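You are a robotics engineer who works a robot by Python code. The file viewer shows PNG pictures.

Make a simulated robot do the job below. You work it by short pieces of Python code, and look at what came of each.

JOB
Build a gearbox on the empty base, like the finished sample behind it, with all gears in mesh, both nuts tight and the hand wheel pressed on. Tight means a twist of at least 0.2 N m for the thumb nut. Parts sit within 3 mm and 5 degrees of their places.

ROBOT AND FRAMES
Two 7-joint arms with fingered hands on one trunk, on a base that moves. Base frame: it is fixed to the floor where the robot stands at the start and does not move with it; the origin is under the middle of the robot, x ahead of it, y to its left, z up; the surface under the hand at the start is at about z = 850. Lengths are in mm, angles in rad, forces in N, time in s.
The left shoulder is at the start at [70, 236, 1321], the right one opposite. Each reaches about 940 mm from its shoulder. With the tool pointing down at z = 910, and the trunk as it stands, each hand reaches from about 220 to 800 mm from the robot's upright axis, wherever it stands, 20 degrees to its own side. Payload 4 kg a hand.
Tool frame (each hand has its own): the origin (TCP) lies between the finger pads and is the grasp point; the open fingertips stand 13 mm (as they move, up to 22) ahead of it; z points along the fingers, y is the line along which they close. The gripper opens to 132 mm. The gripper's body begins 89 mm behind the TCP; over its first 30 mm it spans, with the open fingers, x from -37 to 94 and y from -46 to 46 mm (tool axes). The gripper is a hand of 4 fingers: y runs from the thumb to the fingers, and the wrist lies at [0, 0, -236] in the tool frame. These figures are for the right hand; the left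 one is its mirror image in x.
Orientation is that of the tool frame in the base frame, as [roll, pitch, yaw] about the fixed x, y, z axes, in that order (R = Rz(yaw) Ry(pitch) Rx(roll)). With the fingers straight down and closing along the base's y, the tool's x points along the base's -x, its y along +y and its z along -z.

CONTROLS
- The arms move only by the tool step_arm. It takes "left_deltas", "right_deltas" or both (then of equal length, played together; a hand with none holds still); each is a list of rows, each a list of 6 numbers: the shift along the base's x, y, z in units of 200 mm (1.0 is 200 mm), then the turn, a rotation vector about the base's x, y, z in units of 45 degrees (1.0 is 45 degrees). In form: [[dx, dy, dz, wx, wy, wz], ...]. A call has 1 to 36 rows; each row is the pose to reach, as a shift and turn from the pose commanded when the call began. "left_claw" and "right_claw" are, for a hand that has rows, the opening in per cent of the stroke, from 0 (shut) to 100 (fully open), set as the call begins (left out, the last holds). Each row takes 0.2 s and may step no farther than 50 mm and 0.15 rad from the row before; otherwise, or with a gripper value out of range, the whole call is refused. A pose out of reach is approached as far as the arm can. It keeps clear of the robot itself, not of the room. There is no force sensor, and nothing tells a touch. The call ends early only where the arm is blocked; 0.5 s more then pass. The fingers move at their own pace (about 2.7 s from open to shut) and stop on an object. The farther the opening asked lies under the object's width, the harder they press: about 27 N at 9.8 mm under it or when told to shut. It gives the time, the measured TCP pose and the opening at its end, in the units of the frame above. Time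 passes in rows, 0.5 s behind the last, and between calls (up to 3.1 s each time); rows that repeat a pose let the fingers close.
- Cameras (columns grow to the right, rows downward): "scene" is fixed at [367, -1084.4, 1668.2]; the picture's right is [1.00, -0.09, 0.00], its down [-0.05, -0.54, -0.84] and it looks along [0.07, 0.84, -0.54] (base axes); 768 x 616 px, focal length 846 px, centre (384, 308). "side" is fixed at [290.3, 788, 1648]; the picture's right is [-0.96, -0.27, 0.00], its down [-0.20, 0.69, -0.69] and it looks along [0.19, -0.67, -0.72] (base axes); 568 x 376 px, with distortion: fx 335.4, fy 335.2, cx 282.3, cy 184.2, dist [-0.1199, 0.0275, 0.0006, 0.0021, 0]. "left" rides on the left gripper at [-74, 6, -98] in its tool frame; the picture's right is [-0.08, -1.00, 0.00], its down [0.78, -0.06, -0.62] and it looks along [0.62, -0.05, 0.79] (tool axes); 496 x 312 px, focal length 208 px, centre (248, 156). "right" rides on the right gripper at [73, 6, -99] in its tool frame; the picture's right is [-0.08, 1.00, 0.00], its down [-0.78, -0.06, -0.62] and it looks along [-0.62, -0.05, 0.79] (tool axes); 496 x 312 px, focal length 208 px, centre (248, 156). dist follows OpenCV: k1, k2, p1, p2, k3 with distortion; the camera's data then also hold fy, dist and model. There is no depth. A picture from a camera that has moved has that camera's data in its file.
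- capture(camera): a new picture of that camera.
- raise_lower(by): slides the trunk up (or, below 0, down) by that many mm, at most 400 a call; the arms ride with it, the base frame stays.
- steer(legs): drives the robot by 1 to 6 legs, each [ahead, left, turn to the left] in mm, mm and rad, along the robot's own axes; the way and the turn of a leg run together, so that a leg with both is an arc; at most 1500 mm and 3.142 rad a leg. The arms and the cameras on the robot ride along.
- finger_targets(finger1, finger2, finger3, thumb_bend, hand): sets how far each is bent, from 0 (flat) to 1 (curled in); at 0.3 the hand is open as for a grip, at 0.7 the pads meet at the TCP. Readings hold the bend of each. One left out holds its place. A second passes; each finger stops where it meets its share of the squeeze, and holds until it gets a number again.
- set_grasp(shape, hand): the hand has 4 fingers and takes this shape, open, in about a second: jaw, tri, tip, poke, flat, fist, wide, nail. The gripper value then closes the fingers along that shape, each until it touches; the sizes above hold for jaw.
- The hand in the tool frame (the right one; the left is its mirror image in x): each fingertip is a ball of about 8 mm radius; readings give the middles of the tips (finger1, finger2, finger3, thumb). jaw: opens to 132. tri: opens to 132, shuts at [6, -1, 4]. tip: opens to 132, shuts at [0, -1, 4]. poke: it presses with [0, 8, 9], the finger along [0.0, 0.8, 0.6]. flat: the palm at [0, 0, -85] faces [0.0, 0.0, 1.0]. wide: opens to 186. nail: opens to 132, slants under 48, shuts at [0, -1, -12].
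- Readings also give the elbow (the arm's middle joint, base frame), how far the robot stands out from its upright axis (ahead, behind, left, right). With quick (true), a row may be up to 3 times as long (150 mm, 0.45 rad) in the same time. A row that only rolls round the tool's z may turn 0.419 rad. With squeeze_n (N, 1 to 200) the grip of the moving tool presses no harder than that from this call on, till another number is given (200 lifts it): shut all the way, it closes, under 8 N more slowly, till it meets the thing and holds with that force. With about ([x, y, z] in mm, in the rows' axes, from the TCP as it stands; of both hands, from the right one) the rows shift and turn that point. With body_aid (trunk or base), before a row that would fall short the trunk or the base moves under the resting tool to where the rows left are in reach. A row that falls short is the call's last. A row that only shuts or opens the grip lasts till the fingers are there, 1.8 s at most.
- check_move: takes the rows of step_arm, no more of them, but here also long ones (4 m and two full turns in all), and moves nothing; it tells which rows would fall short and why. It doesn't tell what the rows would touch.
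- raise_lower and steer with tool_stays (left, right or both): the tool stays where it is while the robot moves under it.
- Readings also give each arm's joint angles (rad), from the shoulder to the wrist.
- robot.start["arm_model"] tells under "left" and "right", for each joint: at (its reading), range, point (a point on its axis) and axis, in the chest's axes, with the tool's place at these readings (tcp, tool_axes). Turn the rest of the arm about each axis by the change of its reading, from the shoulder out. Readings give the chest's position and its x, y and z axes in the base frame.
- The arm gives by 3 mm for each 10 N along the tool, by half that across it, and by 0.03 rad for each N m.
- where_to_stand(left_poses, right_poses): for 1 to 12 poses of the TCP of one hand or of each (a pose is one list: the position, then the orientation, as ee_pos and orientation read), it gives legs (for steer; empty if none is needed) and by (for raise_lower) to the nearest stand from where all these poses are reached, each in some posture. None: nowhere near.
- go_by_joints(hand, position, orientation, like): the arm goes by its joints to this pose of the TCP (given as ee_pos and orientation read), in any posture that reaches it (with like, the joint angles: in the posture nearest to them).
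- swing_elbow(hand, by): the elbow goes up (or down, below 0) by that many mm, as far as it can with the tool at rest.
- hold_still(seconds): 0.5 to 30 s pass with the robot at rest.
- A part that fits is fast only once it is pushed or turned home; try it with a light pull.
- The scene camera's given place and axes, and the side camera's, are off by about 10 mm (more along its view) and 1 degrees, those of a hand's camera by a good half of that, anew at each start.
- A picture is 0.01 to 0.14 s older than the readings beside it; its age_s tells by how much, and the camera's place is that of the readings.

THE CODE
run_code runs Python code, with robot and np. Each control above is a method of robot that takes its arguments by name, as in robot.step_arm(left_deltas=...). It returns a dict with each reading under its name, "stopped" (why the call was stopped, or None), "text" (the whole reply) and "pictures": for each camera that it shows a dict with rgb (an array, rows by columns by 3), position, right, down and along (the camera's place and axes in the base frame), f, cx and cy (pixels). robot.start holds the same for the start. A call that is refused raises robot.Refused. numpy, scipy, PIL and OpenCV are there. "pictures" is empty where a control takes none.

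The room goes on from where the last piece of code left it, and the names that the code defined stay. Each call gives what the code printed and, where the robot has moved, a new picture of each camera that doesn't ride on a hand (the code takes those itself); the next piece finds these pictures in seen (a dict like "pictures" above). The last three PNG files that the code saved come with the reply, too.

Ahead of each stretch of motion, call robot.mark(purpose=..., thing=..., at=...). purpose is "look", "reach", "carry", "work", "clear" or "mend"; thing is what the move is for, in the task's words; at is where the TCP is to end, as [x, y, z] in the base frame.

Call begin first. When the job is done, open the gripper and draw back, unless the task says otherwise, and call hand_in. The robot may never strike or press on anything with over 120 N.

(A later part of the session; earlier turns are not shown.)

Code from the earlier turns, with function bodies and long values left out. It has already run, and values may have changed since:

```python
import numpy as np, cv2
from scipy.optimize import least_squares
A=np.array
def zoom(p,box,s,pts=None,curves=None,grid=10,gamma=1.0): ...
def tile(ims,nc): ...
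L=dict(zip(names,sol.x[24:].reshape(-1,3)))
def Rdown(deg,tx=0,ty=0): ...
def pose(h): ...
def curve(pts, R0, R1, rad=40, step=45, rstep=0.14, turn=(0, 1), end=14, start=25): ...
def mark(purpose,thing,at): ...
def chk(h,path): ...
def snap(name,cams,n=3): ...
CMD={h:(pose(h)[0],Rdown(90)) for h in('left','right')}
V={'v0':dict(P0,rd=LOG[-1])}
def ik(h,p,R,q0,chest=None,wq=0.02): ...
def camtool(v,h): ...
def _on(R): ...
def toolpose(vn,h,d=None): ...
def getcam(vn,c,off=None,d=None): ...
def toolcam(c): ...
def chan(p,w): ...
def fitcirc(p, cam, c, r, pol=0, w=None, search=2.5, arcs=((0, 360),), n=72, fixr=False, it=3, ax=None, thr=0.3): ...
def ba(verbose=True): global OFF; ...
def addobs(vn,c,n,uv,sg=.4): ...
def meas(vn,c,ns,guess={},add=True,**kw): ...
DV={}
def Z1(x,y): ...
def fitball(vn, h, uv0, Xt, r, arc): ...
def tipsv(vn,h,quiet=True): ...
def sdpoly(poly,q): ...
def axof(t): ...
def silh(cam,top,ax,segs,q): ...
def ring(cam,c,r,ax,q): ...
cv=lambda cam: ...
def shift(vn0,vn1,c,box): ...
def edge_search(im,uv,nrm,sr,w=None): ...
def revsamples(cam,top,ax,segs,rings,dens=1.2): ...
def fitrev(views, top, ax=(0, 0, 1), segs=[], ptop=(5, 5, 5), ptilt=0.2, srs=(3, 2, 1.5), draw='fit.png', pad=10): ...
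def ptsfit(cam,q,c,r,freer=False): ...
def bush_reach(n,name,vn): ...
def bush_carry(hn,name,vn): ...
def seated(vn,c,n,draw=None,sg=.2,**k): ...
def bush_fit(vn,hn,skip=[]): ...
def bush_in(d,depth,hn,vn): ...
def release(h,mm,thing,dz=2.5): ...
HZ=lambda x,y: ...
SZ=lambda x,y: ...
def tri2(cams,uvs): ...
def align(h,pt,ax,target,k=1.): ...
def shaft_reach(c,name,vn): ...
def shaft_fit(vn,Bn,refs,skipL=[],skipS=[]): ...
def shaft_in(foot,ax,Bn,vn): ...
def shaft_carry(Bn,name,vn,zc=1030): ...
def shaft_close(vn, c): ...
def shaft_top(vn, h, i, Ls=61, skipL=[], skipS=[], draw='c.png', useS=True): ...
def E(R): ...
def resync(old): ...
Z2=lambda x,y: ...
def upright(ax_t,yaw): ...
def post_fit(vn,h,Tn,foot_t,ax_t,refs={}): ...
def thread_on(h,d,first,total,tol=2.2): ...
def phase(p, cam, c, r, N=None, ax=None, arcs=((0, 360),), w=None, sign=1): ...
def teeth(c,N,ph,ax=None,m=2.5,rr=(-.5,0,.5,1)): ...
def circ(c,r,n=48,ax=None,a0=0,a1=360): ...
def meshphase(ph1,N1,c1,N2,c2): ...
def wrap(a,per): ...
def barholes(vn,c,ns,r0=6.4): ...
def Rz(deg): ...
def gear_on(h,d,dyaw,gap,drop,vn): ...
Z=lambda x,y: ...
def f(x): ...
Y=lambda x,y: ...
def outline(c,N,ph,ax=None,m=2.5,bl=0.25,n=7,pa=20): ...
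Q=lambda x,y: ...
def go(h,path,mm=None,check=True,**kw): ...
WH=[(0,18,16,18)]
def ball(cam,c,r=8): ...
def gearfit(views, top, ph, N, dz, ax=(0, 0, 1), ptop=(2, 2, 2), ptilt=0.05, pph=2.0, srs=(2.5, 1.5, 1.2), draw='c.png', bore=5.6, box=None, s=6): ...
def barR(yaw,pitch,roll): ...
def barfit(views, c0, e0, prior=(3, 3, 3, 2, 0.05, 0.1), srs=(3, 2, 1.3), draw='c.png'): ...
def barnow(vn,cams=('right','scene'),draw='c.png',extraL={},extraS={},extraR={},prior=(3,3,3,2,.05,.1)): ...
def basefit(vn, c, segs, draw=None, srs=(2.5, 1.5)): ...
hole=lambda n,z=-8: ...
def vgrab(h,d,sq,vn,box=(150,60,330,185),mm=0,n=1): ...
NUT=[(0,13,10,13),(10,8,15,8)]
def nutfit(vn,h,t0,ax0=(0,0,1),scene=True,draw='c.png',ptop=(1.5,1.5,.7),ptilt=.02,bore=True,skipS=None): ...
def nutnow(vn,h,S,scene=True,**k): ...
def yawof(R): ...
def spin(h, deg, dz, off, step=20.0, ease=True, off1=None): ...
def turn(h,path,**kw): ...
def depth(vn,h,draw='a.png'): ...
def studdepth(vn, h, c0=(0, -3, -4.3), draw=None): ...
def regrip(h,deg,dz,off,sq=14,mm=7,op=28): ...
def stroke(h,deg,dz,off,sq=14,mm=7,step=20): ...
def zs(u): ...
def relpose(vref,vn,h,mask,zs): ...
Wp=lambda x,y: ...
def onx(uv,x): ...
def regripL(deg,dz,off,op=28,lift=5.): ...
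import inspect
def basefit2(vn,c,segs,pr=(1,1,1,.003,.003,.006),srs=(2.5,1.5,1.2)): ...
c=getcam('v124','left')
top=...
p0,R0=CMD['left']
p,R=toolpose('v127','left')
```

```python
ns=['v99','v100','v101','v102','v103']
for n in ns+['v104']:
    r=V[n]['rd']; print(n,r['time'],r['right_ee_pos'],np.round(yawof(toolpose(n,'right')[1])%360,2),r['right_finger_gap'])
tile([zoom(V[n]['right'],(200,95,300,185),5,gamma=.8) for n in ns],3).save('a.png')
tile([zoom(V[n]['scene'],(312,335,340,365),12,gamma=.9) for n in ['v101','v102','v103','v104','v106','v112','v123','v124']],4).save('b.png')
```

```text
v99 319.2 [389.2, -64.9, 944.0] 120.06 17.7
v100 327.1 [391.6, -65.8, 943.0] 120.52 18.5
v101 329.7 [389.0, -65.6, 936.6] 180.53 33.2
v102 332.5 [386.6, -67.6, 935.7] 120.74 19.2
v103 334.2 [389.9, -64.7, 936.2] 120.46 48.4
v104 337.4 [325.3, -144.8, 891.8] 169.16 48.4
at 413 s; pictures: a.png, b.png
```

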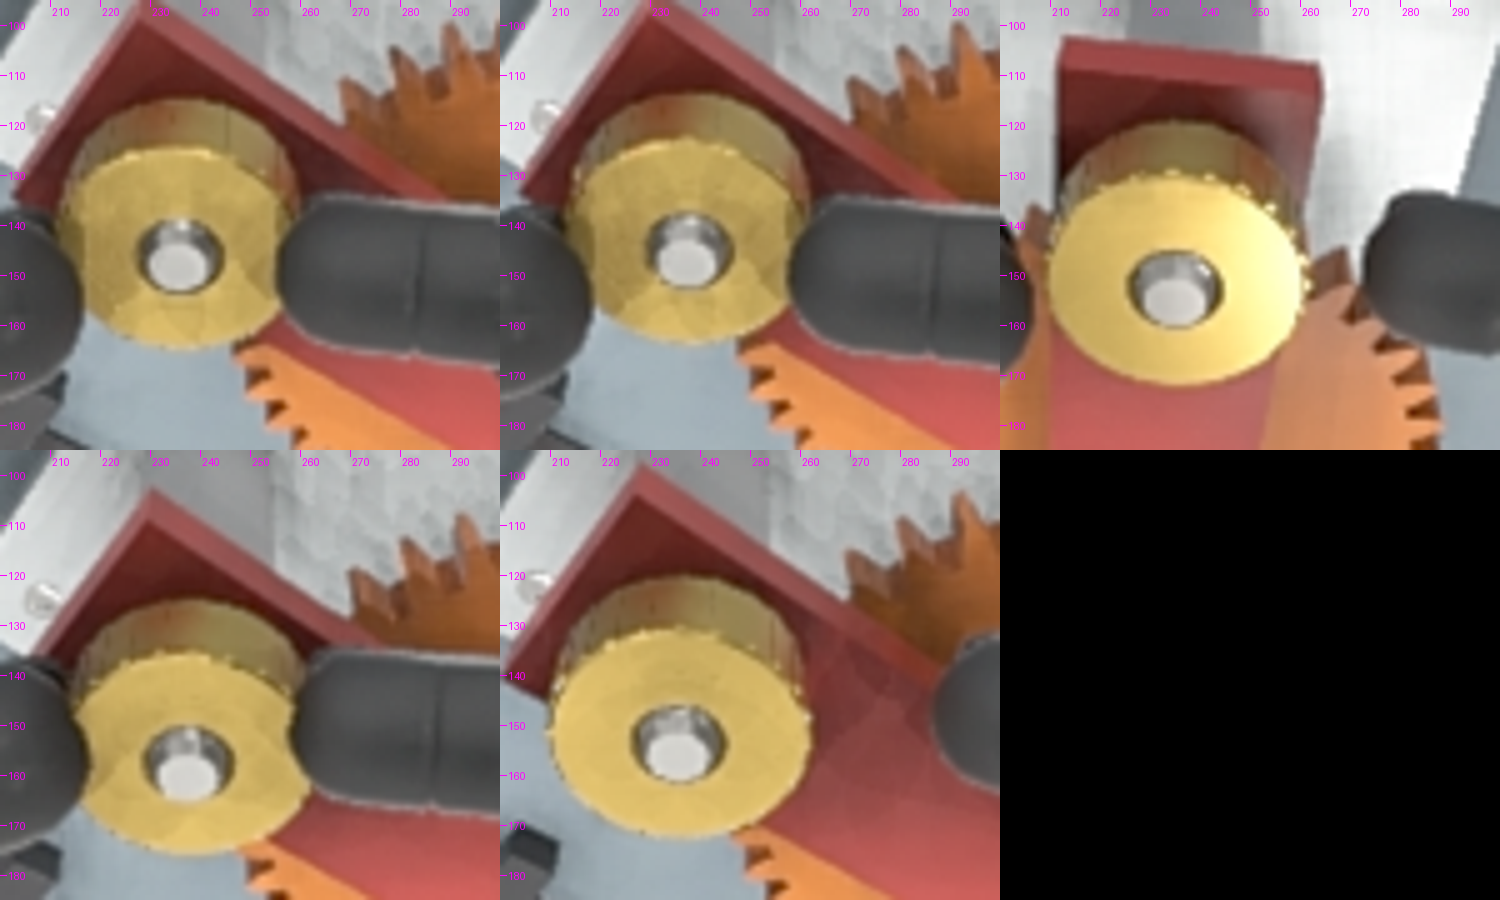

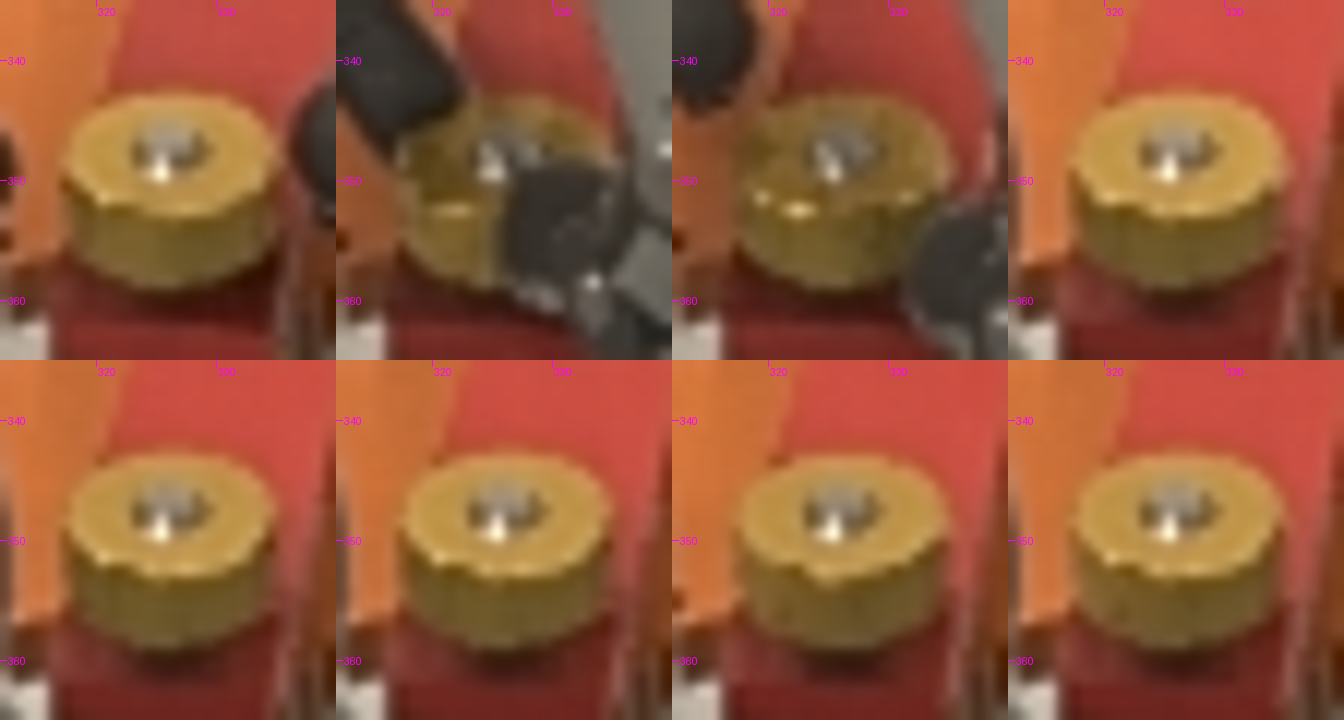

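```python
for n in('v102','v103'):
    c=getcam(n,'right'); print(n,[ (k,c.proj(L[k]).round(1)) for k in('cNL','cFL','cNR','cFR')])
zoom(V['v102']['right'],(150,0,450,250),3.5,curves=[getcam('v102','right').proj(np.linspace(L[a],L[b],21)) for a,b in(('cNR','cFR'),('cFR','cFL'),('cNR','cNL'))]).save('a.png')
zoom(V['v103']['right'],(150,0,450,250),3.5,curves=[getcam('v103','right').proj(np.linspace(L[a],L[b],21)) for a,b in(('cNR','cFR'),('cFR','cFL'),('cNR','cNL'))]).save('b.png')
```

```text
v102 [('cNL', array([468.7, 213.1])), ('cFL', array([393.9, 246.4])), ('cNR', array([260.7,  22.6])), ('cFR', array([190.3, 129.4]))]
v103 [('cNL', array([472.1, 210.9])), ('cFL', array([395.9, 245. ])), ('cNR', array([259.2,  14.7])), ('cFR', array([188.8, 125.1]))]
at 413 s; pictures: a.png, b.png
```

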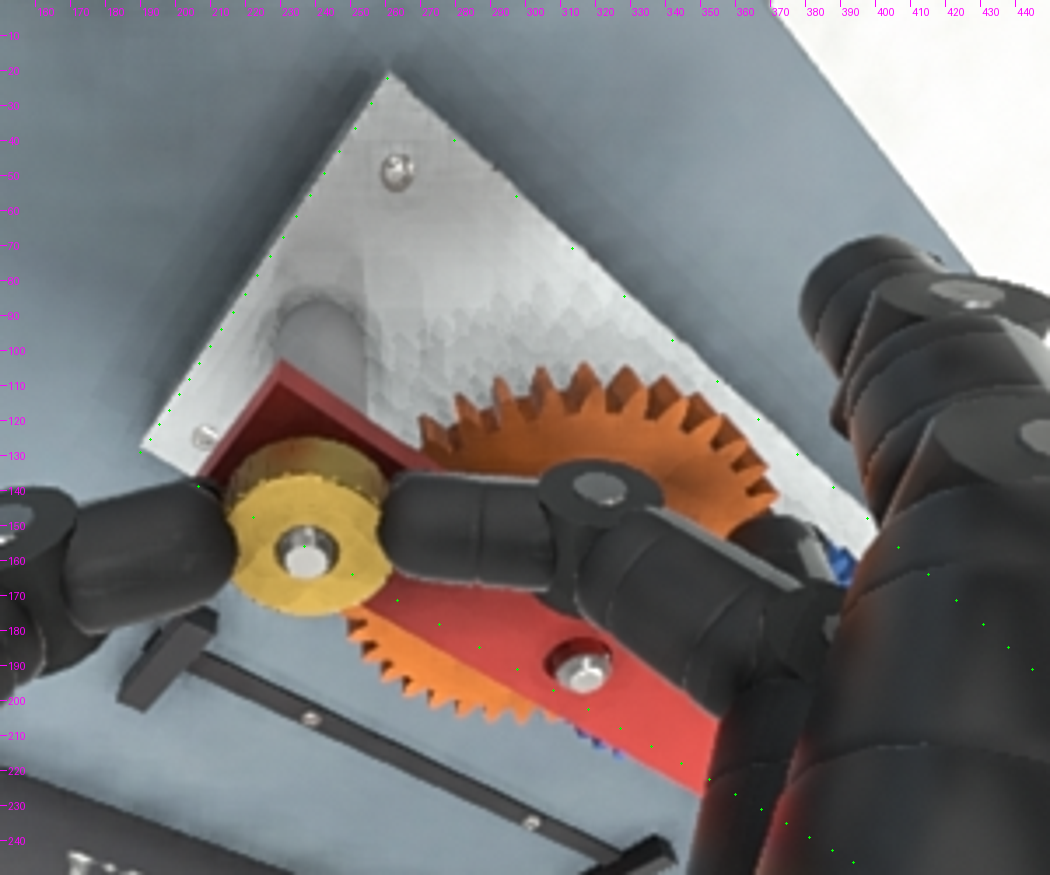

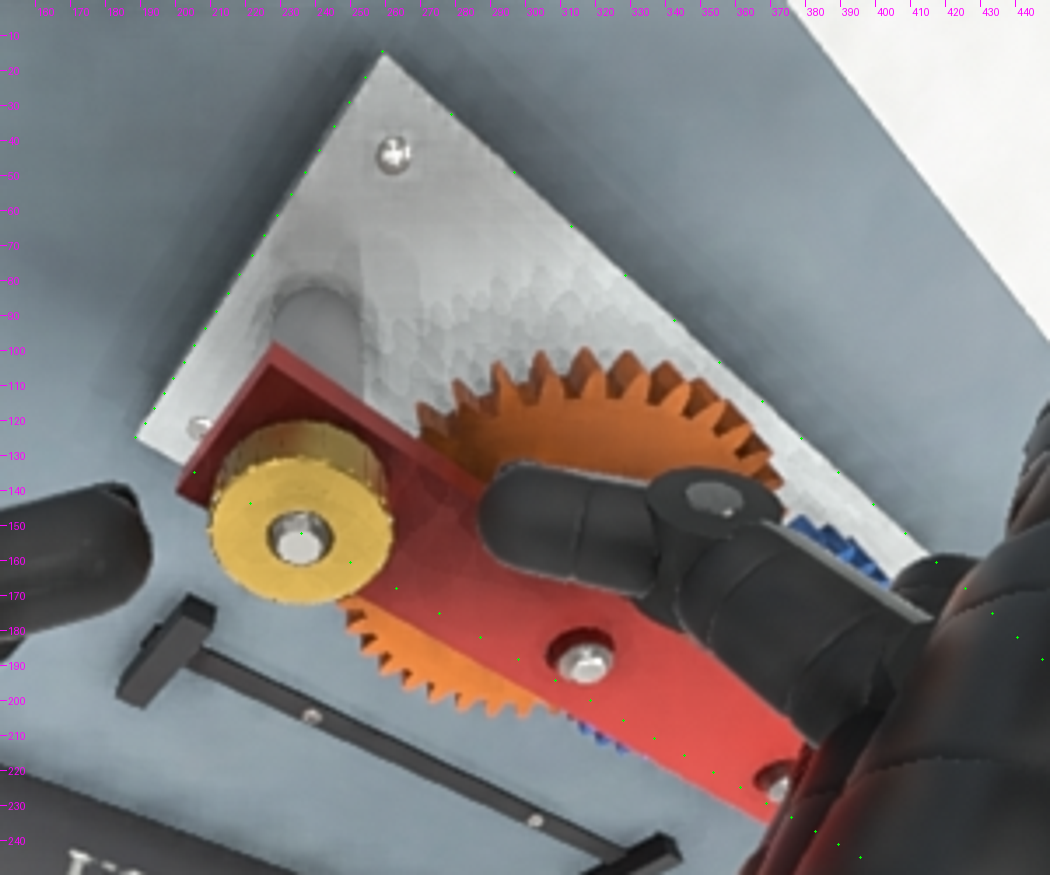

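```python
for n in('v102','v103'):
    basefit2(n,'right',[('cNR','cFR',.03,.97),('cNR','cNL',.01,.48),('cFR','cFL',.005,.035)],srs=(3.5,2.5,1.5,1.2),pr=(1,1,1,.002,.002,.006))
    p,R=toolpose(n,'right'); print(n,p.round(2),'yaw err',np.radians(yawof(R)%360-120).round(4))
snap('v128',['right','scene'],4)
t0=A([328,-144.6,865.6])
top,ax=fitrev([dict(p=V['v128']['right'],cam=getcam('v128','right'),rings=[(0,18)])],t0,segs=WH,ptop=(3,3,.5),ptilt=1e-4,draw='a.png')
print(top, pose('right')[0], CMD['right'][0])
zoom(V['v128']['right'],(150,40,350,200),5,gamma=.5).save('b.png')
```

```text
v102 d [1.14 0.56 0.68] [ 0.2 -1.3  1.7] mad 0.15 270
v102 [387.74 -67.04 936.38] yaw err 0.0147
v103 d [ 0.1  -0.03 -0.29] [ 0.1 -0.7  0.2] mad 0.12 270
v103 [390.   -64.73 935.91] yaw err 0.0082
fit top [ 328.34 -145.28  864.08] tilt [ 0. -0.] sd [0.058 0.107 0.198 0.    0.   ] mad 0.15
[ 328.34  -145.278  864.081] [ 325.3 -144.5  891.4] [ 325.342 -144.027  891.6  ]
at 413 s; pictures: a.png, b.png
```

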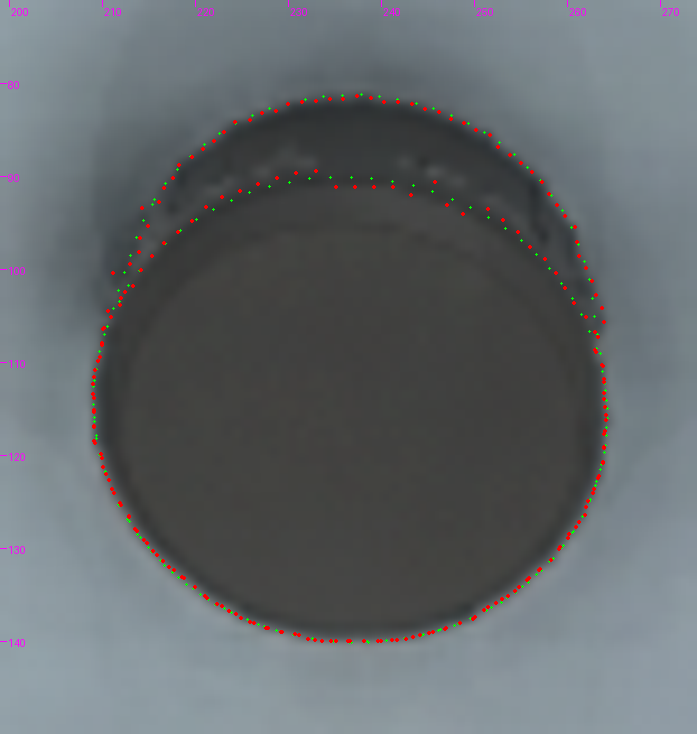

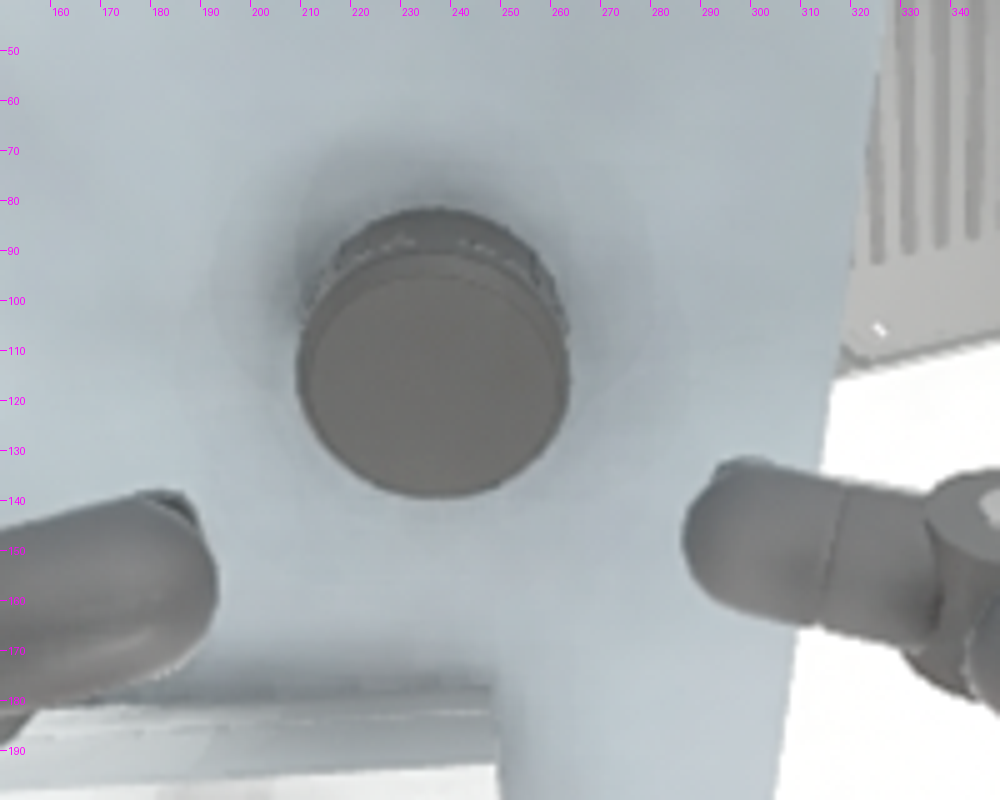

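```python
for n in('v97','v98','v99','v100','v102','v103'):
    r=V[n]['rd']; print(n,r['right_joint angles'],r['right_orientation'],r['right_ee_pos'],r['right_finger_gap'])
for n in('v120','v122','v125','v126','v127'):
    r=V[n]['rd']; print(n,r['left_joint angles'],r['left_orientation'],r['left_ee_pos'])
for n in('v104','v106','v108','v110','v112','v116','v118','v120','v124','v126','v128'):
    r=V[n]['rd']; print(n,r['right_joint angles'],r['right_orientation'])
m=np.zeros((312,496),np.uint8); m[10:135,150:365]=255; m[100:135,195:265]=0; m[125:135,260:345]=0; m[175:260,170:330]=0
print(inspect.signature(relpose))
```

```text
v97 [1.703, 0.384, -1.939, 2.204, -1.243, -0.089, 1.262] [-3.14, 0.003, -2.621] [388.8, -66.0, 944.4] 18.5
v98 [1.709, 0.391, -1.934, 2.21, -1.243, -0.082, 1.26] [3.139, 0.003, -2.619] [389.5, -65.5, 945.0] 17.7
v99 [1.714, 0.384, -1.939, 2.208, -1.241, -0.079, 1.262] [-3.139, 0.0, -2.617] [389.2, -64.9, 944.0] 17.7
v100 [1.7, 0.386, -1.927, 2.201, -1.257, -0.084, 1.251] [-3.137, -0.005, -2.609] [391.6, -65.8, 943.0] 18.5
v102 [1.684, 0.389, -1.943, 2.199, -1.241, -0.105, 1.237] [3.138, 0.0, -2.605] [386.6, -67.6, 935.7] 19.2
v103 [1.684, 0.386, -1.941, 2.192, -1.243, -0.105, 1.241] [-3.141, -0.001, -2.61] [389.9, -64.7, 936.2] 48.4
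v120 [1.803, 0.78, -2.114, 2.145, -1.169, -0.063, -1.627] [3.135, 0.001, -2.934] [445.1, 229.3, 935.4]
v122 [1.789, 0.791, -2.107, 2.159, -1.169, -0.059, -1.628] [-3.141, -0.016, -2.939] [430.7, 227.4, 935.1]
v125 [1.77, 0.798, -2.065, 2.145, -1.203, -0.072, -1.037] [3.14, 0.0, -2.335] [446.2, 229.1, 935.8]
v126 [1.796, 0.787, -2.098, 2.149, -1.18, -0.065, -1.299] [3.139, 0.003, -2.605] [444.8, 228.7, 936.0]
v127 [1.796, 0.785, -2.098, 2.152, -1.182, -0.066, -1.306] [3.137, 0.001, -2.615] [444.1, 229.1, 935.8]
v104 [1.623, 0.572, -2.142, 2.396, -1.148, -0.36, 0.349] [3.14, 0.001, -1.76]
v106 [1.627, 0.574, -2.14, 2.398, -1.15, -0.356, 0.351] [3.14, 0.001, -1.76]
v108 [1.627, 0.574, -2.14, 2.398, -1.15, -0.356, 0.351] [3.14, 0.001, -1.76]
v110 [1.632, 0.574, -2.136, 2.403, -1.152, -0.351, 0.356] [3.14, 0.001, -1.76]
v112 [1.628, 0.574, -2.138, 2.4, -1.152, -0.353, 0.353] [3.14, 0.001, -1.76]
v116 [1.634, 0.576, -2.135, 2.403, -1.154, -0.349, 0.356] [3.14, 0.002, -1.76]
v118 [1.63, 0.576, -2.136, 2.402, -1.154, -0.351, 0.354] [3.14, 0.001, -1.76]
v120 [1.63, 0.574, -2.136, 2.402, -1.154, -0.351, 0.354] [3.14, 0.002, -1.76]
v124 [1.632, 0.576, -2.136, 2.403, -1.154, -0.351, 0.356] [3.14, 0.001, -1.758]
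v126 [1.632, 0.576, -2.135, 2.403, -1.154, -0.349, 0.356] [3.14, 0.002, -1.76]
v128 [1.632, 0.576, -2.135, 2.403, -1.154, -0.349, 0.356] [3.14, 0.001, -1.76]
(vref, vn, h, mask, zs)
at 413 s; pictures: none, as the robot has not moved
```

```python
p0,R0=CMD['left']; t=A([475,360,1020.])
mark('clear','left thumb nut',t)
go('left',curve([p0,p0+[0,0,55],t],R0,Rdown(170),rad=25,turn=(.3,1),start=12))
p0,R0=CMD['right']; R1=Rdown(172); cR=A([391.0,-66.5,936.3]); t=cR-R1@A([0,-2.5,0])
path=curve([p0,[340,-126,972],[t[0],t[1],976],t],R0,R1,rad=18,end=6)
print(A([p for p,_ in path]).round(0))
mark('reach','right thumb nut',t)
go('right',path,mm=35)
snap('v129',['right','left','scene'],3); studdepth('v129','right',c0=(0,-2.5,-12.2)).save('a.png')
zoom(V['v129']['right'],(150,60,350,220),5,gamma=.7).save('b.png')
zoom(V['v129']['left'],(100,60,400,300),3,gamma=.8).save('c.png')
```

```text
t 415.0 left [ 474.9  361.4 1020.1] cmd [ 475.  360. 1020.] err [-0.1  1.4  0.1] rot err [0.    0.002 0.   ] gap 36.7 stop None
   tips [[-22.7, 103.0, -12.2], [0.4, 26.1, -10.3], [22.5, 99.9, -10.2], [0.3, -27.9, -13.7]] bend [0.0, 0.63, 0.02, 0.46] q [2.056, 1.1, -2.131, 2.04, -1.367, 0.134, -0.853]
[[ 331. -138.  920.]
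 [ 337. -129.  957.]
 [ 358. -104.  973.]
 [ 381.  -75.  975.]
 [ 389.  -66.  956.]
 [ 389.  -66.  943.]
 [ 389.  -66.  936.]]
t 416.9 right [389.  -66.2 937.6] cmd [388.52 -66.15 936.3 ] err [ 0.5 -0.   1.3] rot err [-0.004 -0.003  0.   ] gap 34.5 stop None
   tips [[23.4, 101.5, -10.2], [0.3, 26.1, -11.2], [-22.8, 102.9, -12.1], [-0.4, -27.5, -12.0]] bend [0.02, 0.64, 0.0, 0.47] q [1.737, 0.36, -2.005, 2.201, -1.178, -0.094, 0.356]
v129 nut top over stud top -2.41 side 0.01 mad 0.07 64 nut [  1.66  -2.12 -12.2 ]
at 417 s; pictures: scene, side, a.png, b.png, c.png
```

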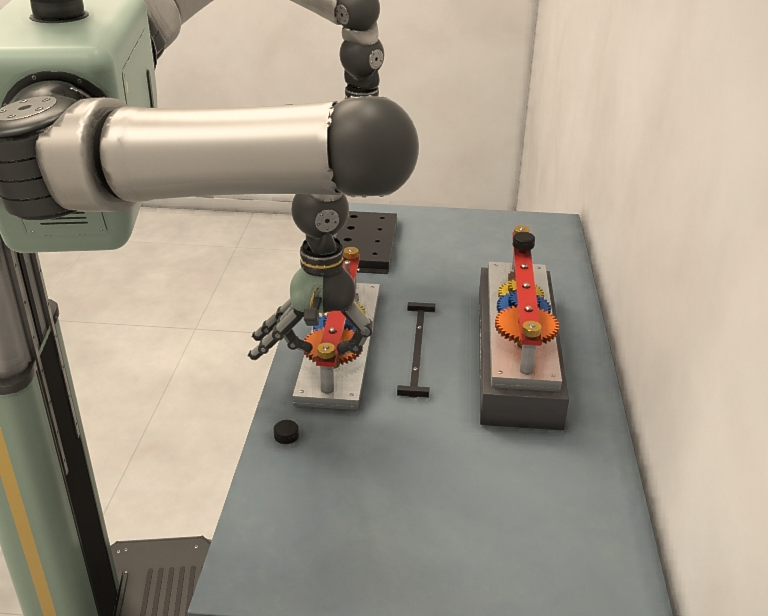

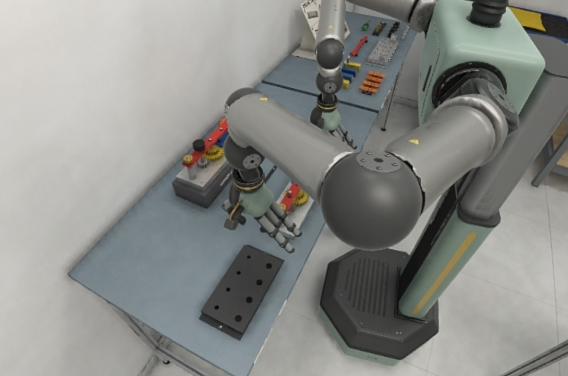

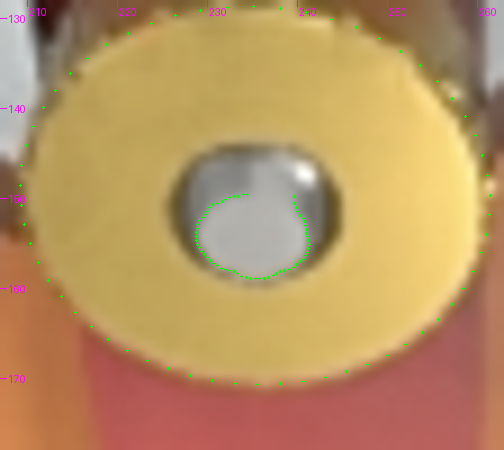

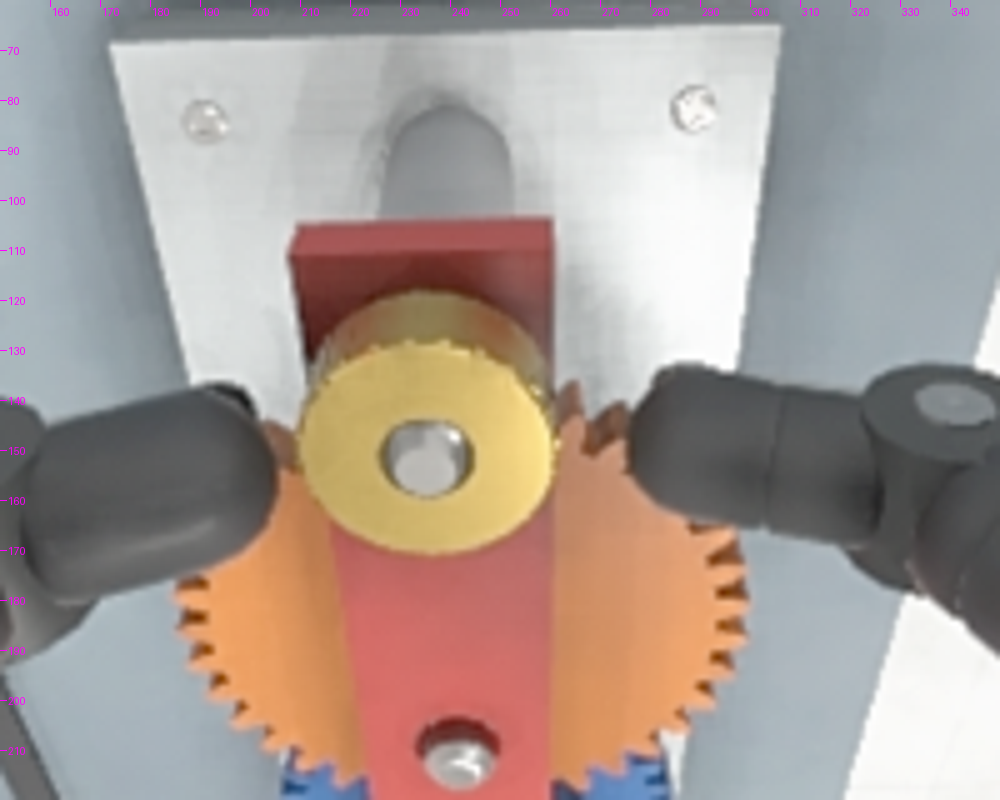

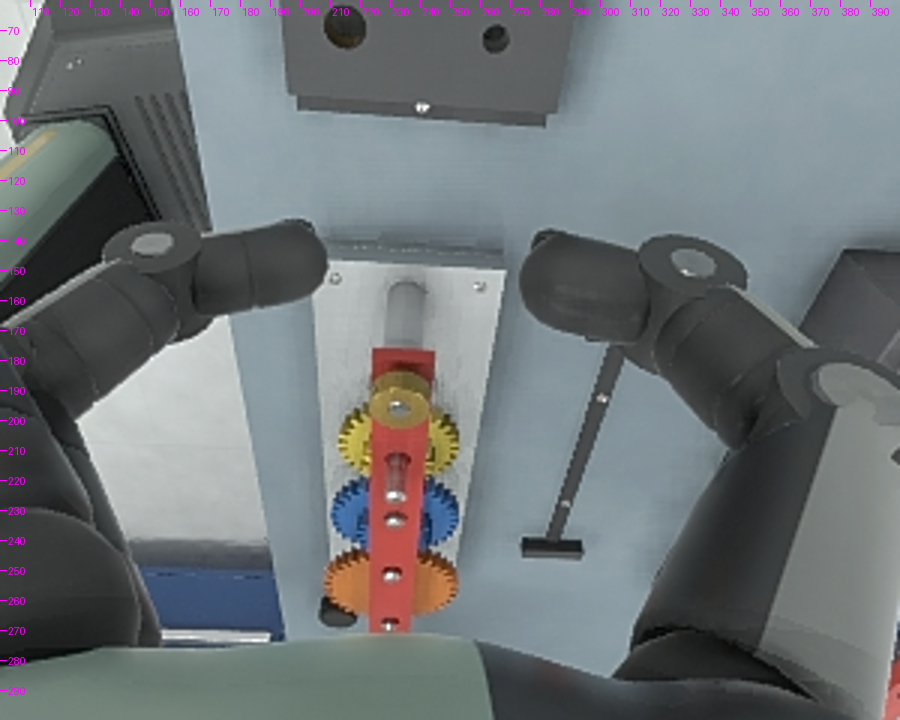

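```python
basefit2('v129','right',[('cNR','cFR',.03,.97),('cNR','cNL',.01,.17),('cFR','cFL',.01,.17)],srs=(3.5,2.5,1.5,1.2),pr=(1,1,1,.002,.002,.006))
p,R=toolpose('v129','right'); print(p.round(2),(p-CMD['right'][0]).round(2),'yaw err',np.radians(yawof(R)%360-172).round(4))
top,ax=fitrev([dict(p=V['v129']['right'],cam=getcam('v129','right'),rings=[(0,13)],segs=NUT[:1])],A([390.8,-66.9,948.7]),segs=NUT,ptop=(1,1,.15),ptilt=1e-4,draw=None)
o=R.T@(top-p); print('nut in tool',o.round(2))
for n in('v101','v102','v103'): studdepth(n,'right',c0=(0,-2.5,-12.2))
print(V['v129']['rd']['right_joint angles'])
```

```text
v129 d [-0.58  0.62 -0.58] [-0.1 -0.6  6.7] mad 0.12 208
[388.42 -65.58 937.02] [-0.11  0.57  0.72] yaw err 0.0071
fit top [390.4  -67.22 948.79] tilt [ 0. -0.] sd [0.051 0.084 0.114 0.    0.   ] mad 0.23
nut in tool [  1.4   -2.23 -11.75]
v101 nut top over stud top -2.21 side -0.42 mad 0.08 72 nut [  0.8   -2.74 -12.2 ]
v102 nut top over stud top -2.6 side -0.26 mad 0.05 72 nut [ -2.29  -1.64 -12.2 ]
v103 nut top over stud top -2.53 side -0.45 mad 0.09 72 nut [  0.43  -2.51 -12.2 ]
[1.737, 0.36, -2.005, 2.201, -1.178, -0.094, 0.356]
at 417 s; pictures: none, as the robot has not moved
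```

```python
p0,R0=CMD['right']; p1=p0+R0@A([1.2,0,0])+[0,0,-.4]
mark('work','right thumb nut',p1)
sv=CMD['right']; CMD['right']=(p1,R0); sp=spin('right',-16,-.2,(0,-2.2),step=8); CMD['right']=sv
turn('right',[(p1,R0),(p1,R0)]+sp,mm=5,squeeze_n=27)
snap('v130',['right'],4)
basefit2('v130','right',[('cNR','cFR',.03,.97),('cNR','cNL',.01,.17),('cFR','cFL',.01,.1)],srs=(3.5,2.5,1.5,1.2),pr=(1,1,1,.002,.002,.006))
p,R=toolpose('v130','right'); print(p.round(2),(p-CMD['right'][0]).round(2),'yaw err',np.radians(yawof(R)%360-156).round(4),'nut in tool',(R.T@(top-p)).round(2))
zoom(V['v130']['right'],(150,40,350,220),5,gamma=.7).save('b.png')
```

```text
t 418.4 right [388.9 -68.3 936.5] cmd [388.53 -66.75 935.7 ] err [ 0.4 -1.5  0.8] rot err [-0.001  0.001  0.011] gap 20.5 stop None
   tips [[23.6, 88.8, -2.1], [-0.6, 16.6, -12.4], [-23.6, 89.5, 0.0], [0.2, -21.3, -13.8]] bend [0.15, 0.71, 0.15, 0.52] q [1.714, 0.375, -1.983, 2.197, -1.201, -0.098, 0.613]
v130 d [-0.41  1.28 -0.43] [-0.2 -0.5  5.6] mad 0.09 184
[388.49 -67.02 936.07] [-0.04 -0.27  0.37] yaw err 0.0163 nut in tool [ -0.55  -1.84 -12.71]
at 418 s; pictures: scene, side, b.png
```

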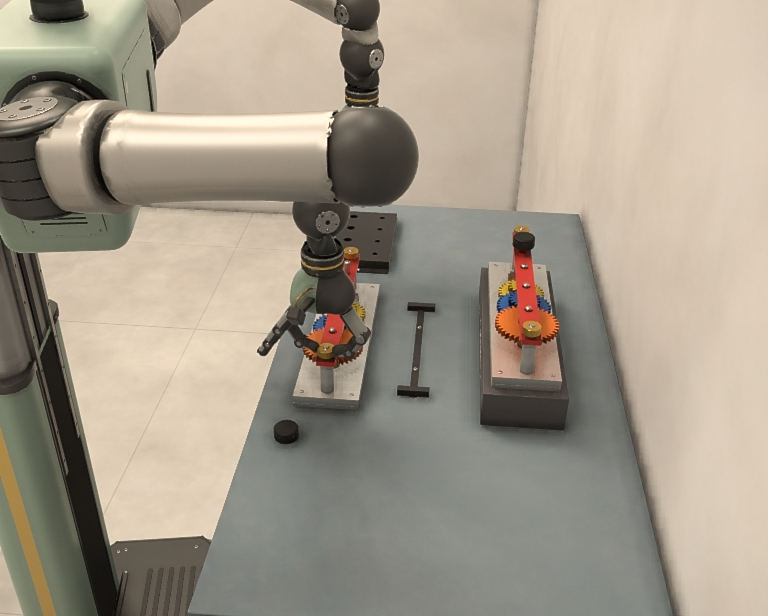

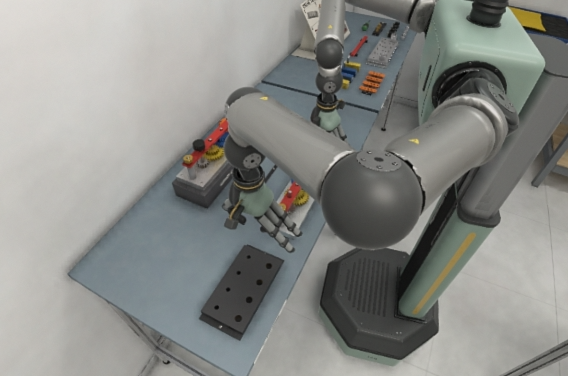

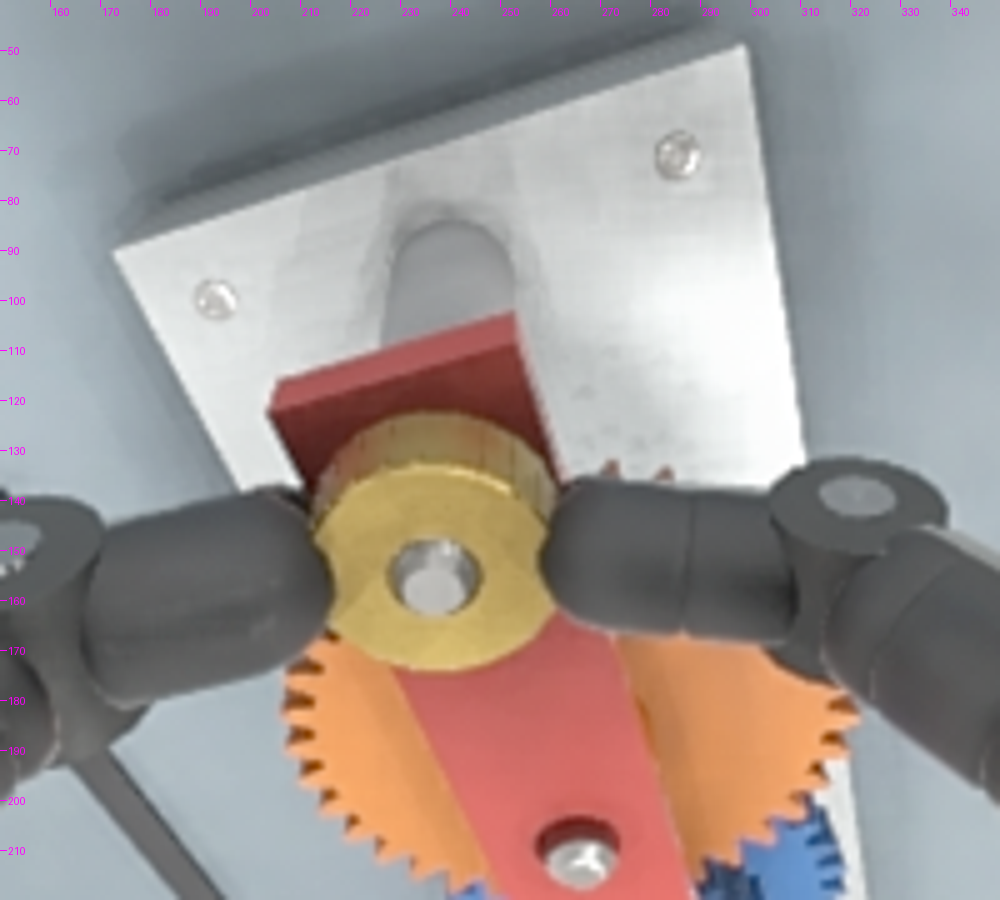

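```python
turn('right',spin('right',-10,0,(0,-2.2),step=10))
snap('v131',['right'],4)
basefit2('v131','right',[('cNR','cFR',.03,.97),('cNR','cNL',.01,.17),('cFR','cFL',.01,.08)],srs=(3.5,2.5,1.5,1.2),pr=(1,1,1,.002,.002,.006))
p,R=toolpose('v131','right'); print(p.round(2),(p-CMD['right'][0]).round(2),'yaw err',np.radians(yawof(R)%360-146).round(4),'nut in tool',(R.T@(top-p)).round(2))
zoom(V['v131']['right'],(150,30,350,220),5,gamma=.7).save('b.png')
```

```text
t 419.3 right [387.8 -68.4 936.3] cmd [388.71 -66.42 935.7 ] err [-0.9 -2.   0.6] rot err [-0.003  0.003  0.004] gap 19.3 stop None
   tips [[23.7, 80.1, 3.1], [-0.1, 16.5, -11.7], [-23.1, 84.9, 2.3], [0.2, -21.3, -13.8]] bend [0.24, 0.71, 0.18, 0.52] q [1.702, 0.379, -1.969, 2.199, -1.218, -0.103, 0.796]
v131 d [ 0.04  0.94 -0.2 ] [-0.1 -0.6  7.4] mad 0.09 177
[387.84 -67.46 936.1 ] [-0.88 -1.05  0.4 ] yaw err 0.0116 nut in tool [ -1.57  -2.01 -12.7 ]
at 419 s; pictures: scene, side, b.png
```

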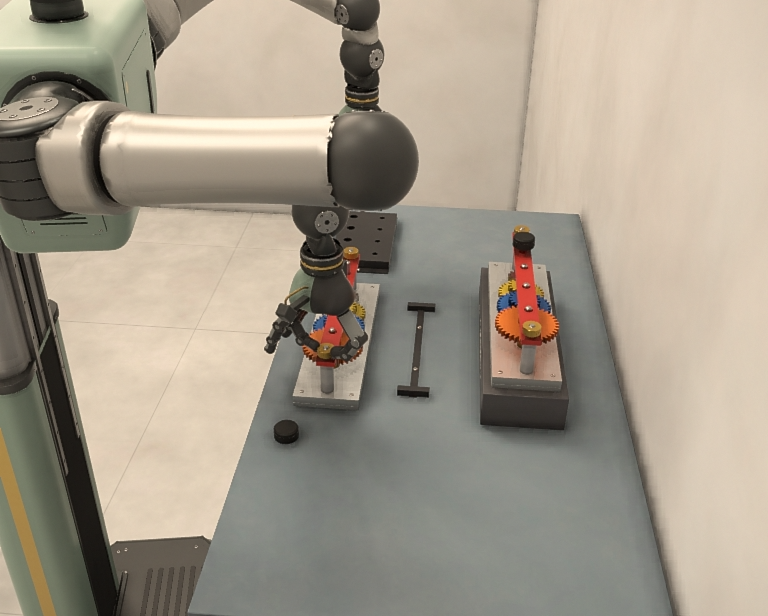

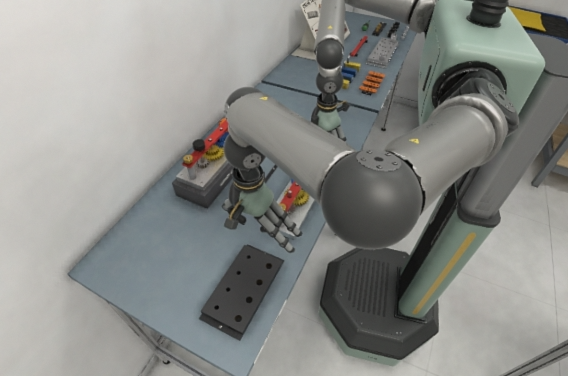

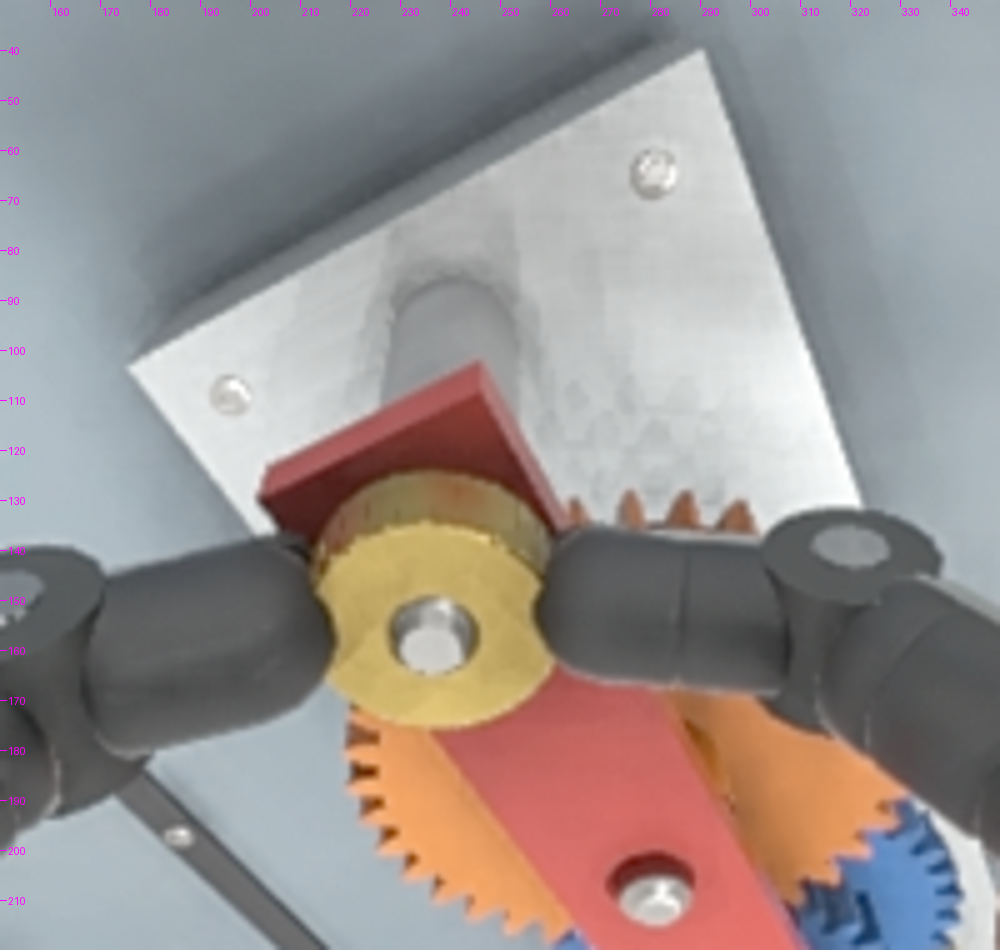

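```python
p0,R0=CMD['right']
mark('clear','right thumb nut',p0+[0,0,35])
go('right',[(p0+[-.7,-1.1,0],R0)],mm=48,check=False)
snap('v132',['right'],4)
basefit2('v132','right',[('cNR','cFR',.03,.97),('cNR','cNL',.01,.17),('cFR','cFL',.01,.08)],srs=(3.5,2.5,1.5,1.2),pr=(1,1,1,.002,.002,.006))
p,R=toolpose('v132','right'); print(p.round(2),(p-CMD['right'][0]).round(2),'yaw err',np.radians(yawof(R)%360-146).round(4),'nut in tool',(R.T@(top-p)).round(2))
print(V['v131']['rd']['right_joint angles'],V['v132']['rd']['right_joint angles'])
tile([zoom(V[n]['right'],(200,115,275,185),8,gamma=.9) for n in('v130','v131','v132')],3).save('a.png')
```

```text
t 420.0 right [389.6 -66.8 936.5] cmd [388.01 -67.52 935.7 ] err [1.6 0.7 0.8] rot err [-0.004  0.001  0.002] gap 22.2 stop None
   tips [[23.7, 80.1, 3.1], [-0.7, 18.4, -11.4], [-23.1, 84.9, 2.3], [0.1, -23.3, -11.8]] bend [0.24, 0.7, 0.2, 0.5] q [1.702, 0.379, -1.967, 2.199, -1.218, -0.103, 0.799]
v132 d [-1.68  0.75  0.1 ] [-0.1 -0.1  5.9] mad 0.08 177
[387.92 -66.05 936.6 ] [-0.1   1.46  0.9 ] yaw err 0.0081 nut in tool [ -0.35  -2.74 -12.18]
[1.702, 0.379, -1.969, 2.199, -1.218, -0.103, 0.796] [1.702, 0.379, -1.967, 2.199, -1.218, -0.103, 0.799]
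at 420 s; pictures: scene, side, a.png
```

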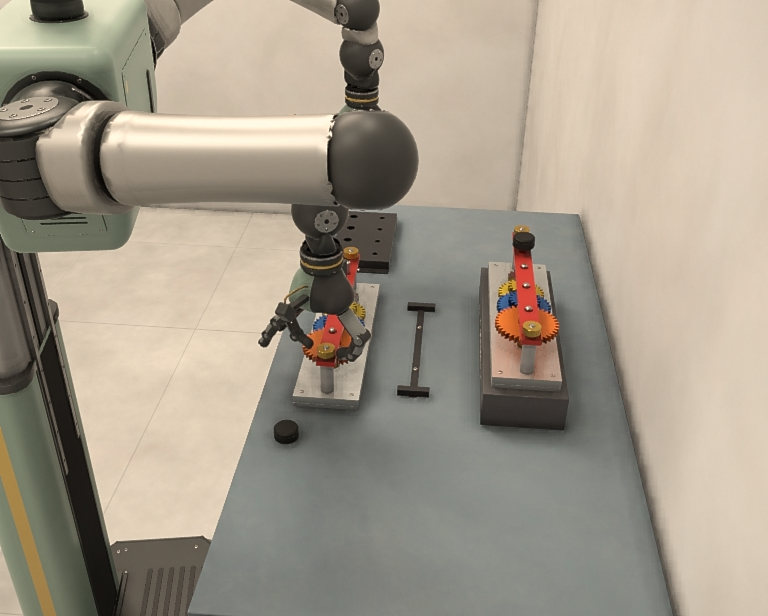

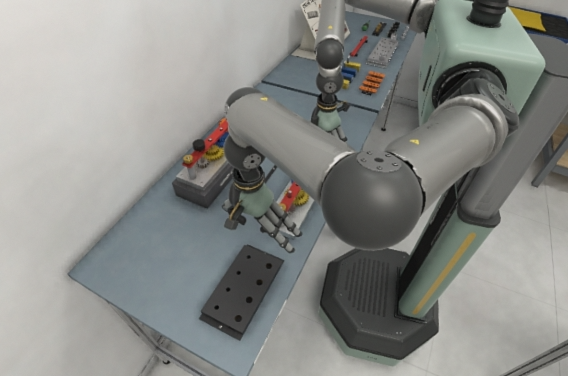

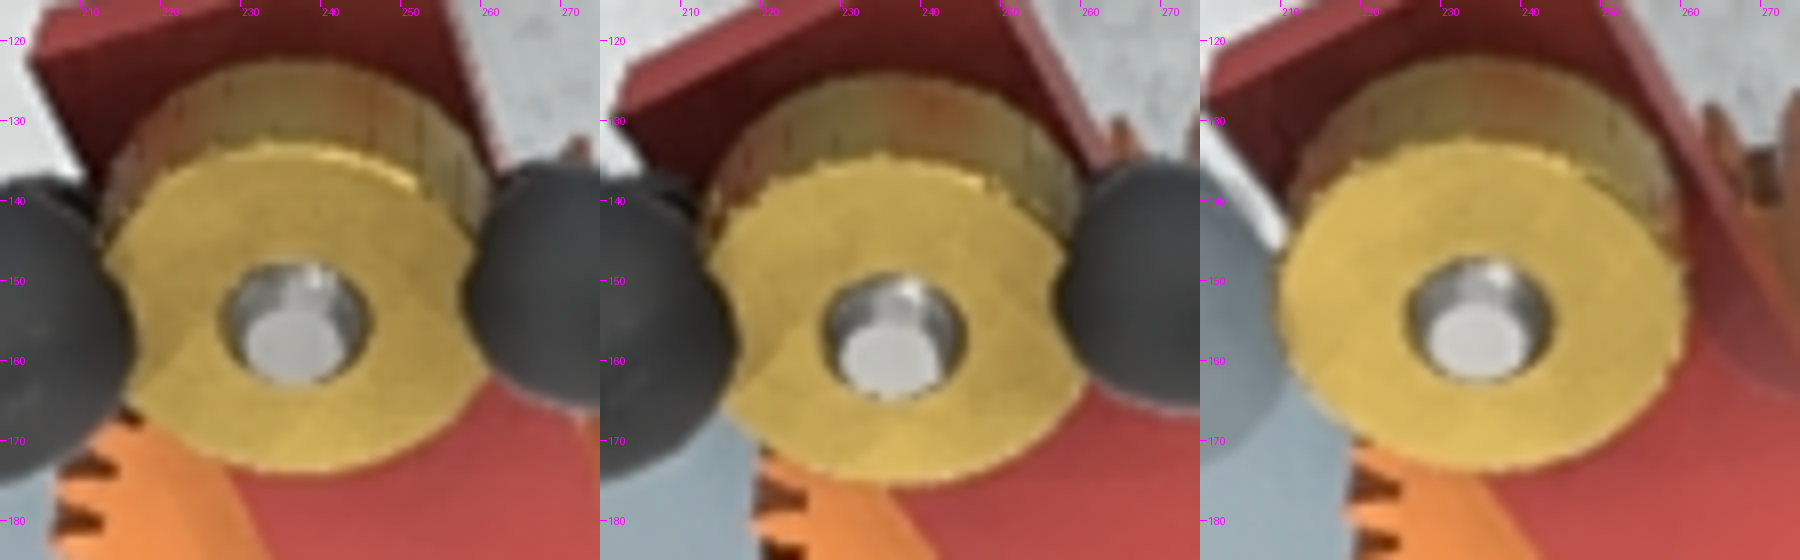

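```python
p0,R0=CMD['right']; R1=Rdown(169); W=A([328.2,-145.7,865.5]); g=W-R1@A([0,-2.2,-5.5]); t=g+[0,0,19]
path=curve([p0,p0+[0,0,42],[g[0]+4,g[1]+6,972],t],R0,R1,rad=22,start=14,end=10,turn=(.2,.9))
print(A([p for p,_ in path]).round(0))
mark('reach','hand wheel',g)
go('right',path,mm=48)
snap('v133',['right','scene'],4)
c=getcam('v133','right'); cs=getcam('v133','scene')
top,ax=fitrev([dict(p=V['v133']['right'],cam=c,rings=[(0,18)])],W,segs=WH,ptop=(3,3,.5),ptilt=1e-4,draw='a.png')
p,R=toolpose('v133','right'); print(p,(R.T@(top-p)).round(2))
zoom(V['v133']['right'],(150,40,350,200),5,gamma=.5).save('b.png')
tile([zoom(V[n]['scene'],(312,335,340,365),12,gamma=.9) for n in ['v128','v133']],4).save('c.png')
```

```text
[[ 388.  -68.  954.]
 [ 376.  -82.  976.]
 [ 350. -114.  974.]
 [ 330. -140.  956.]
 [ 328. -143.  916.]
 [ 327. -144.  892.]
 [ 326. -145.  879.]]
t 422.4 right [ 325.5 -144.5  879.6] cmd [ 326.04 -145.28  879.  ] err [-0.5  0.8  0.6] rot err [-0.001  0.001  0.008] gap 48.7 stop None
   tips [[22.9, 101.6, -11.3], [0.1, 31.5, -11.0], [-22.9, 102.2, -11.9], [0.0, -34.7, -13.2]] bend [0.02, 0.59, 0.01, 0.42] q [1.59, 0.579, -2.133, 2.374, -1.157, -0.375, 0.326]
fit top [ 327.77 -144.02  865.46] tilt [ 0. -0.] sd [0.053 0.099 0.168 0.    0.   ] mad 0.14
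[ 325.5 -144.5  879.6] [-0.9  -2.15 14.14]
at 422 s; pictures: scene, side, a.png, b.png, c.png
```

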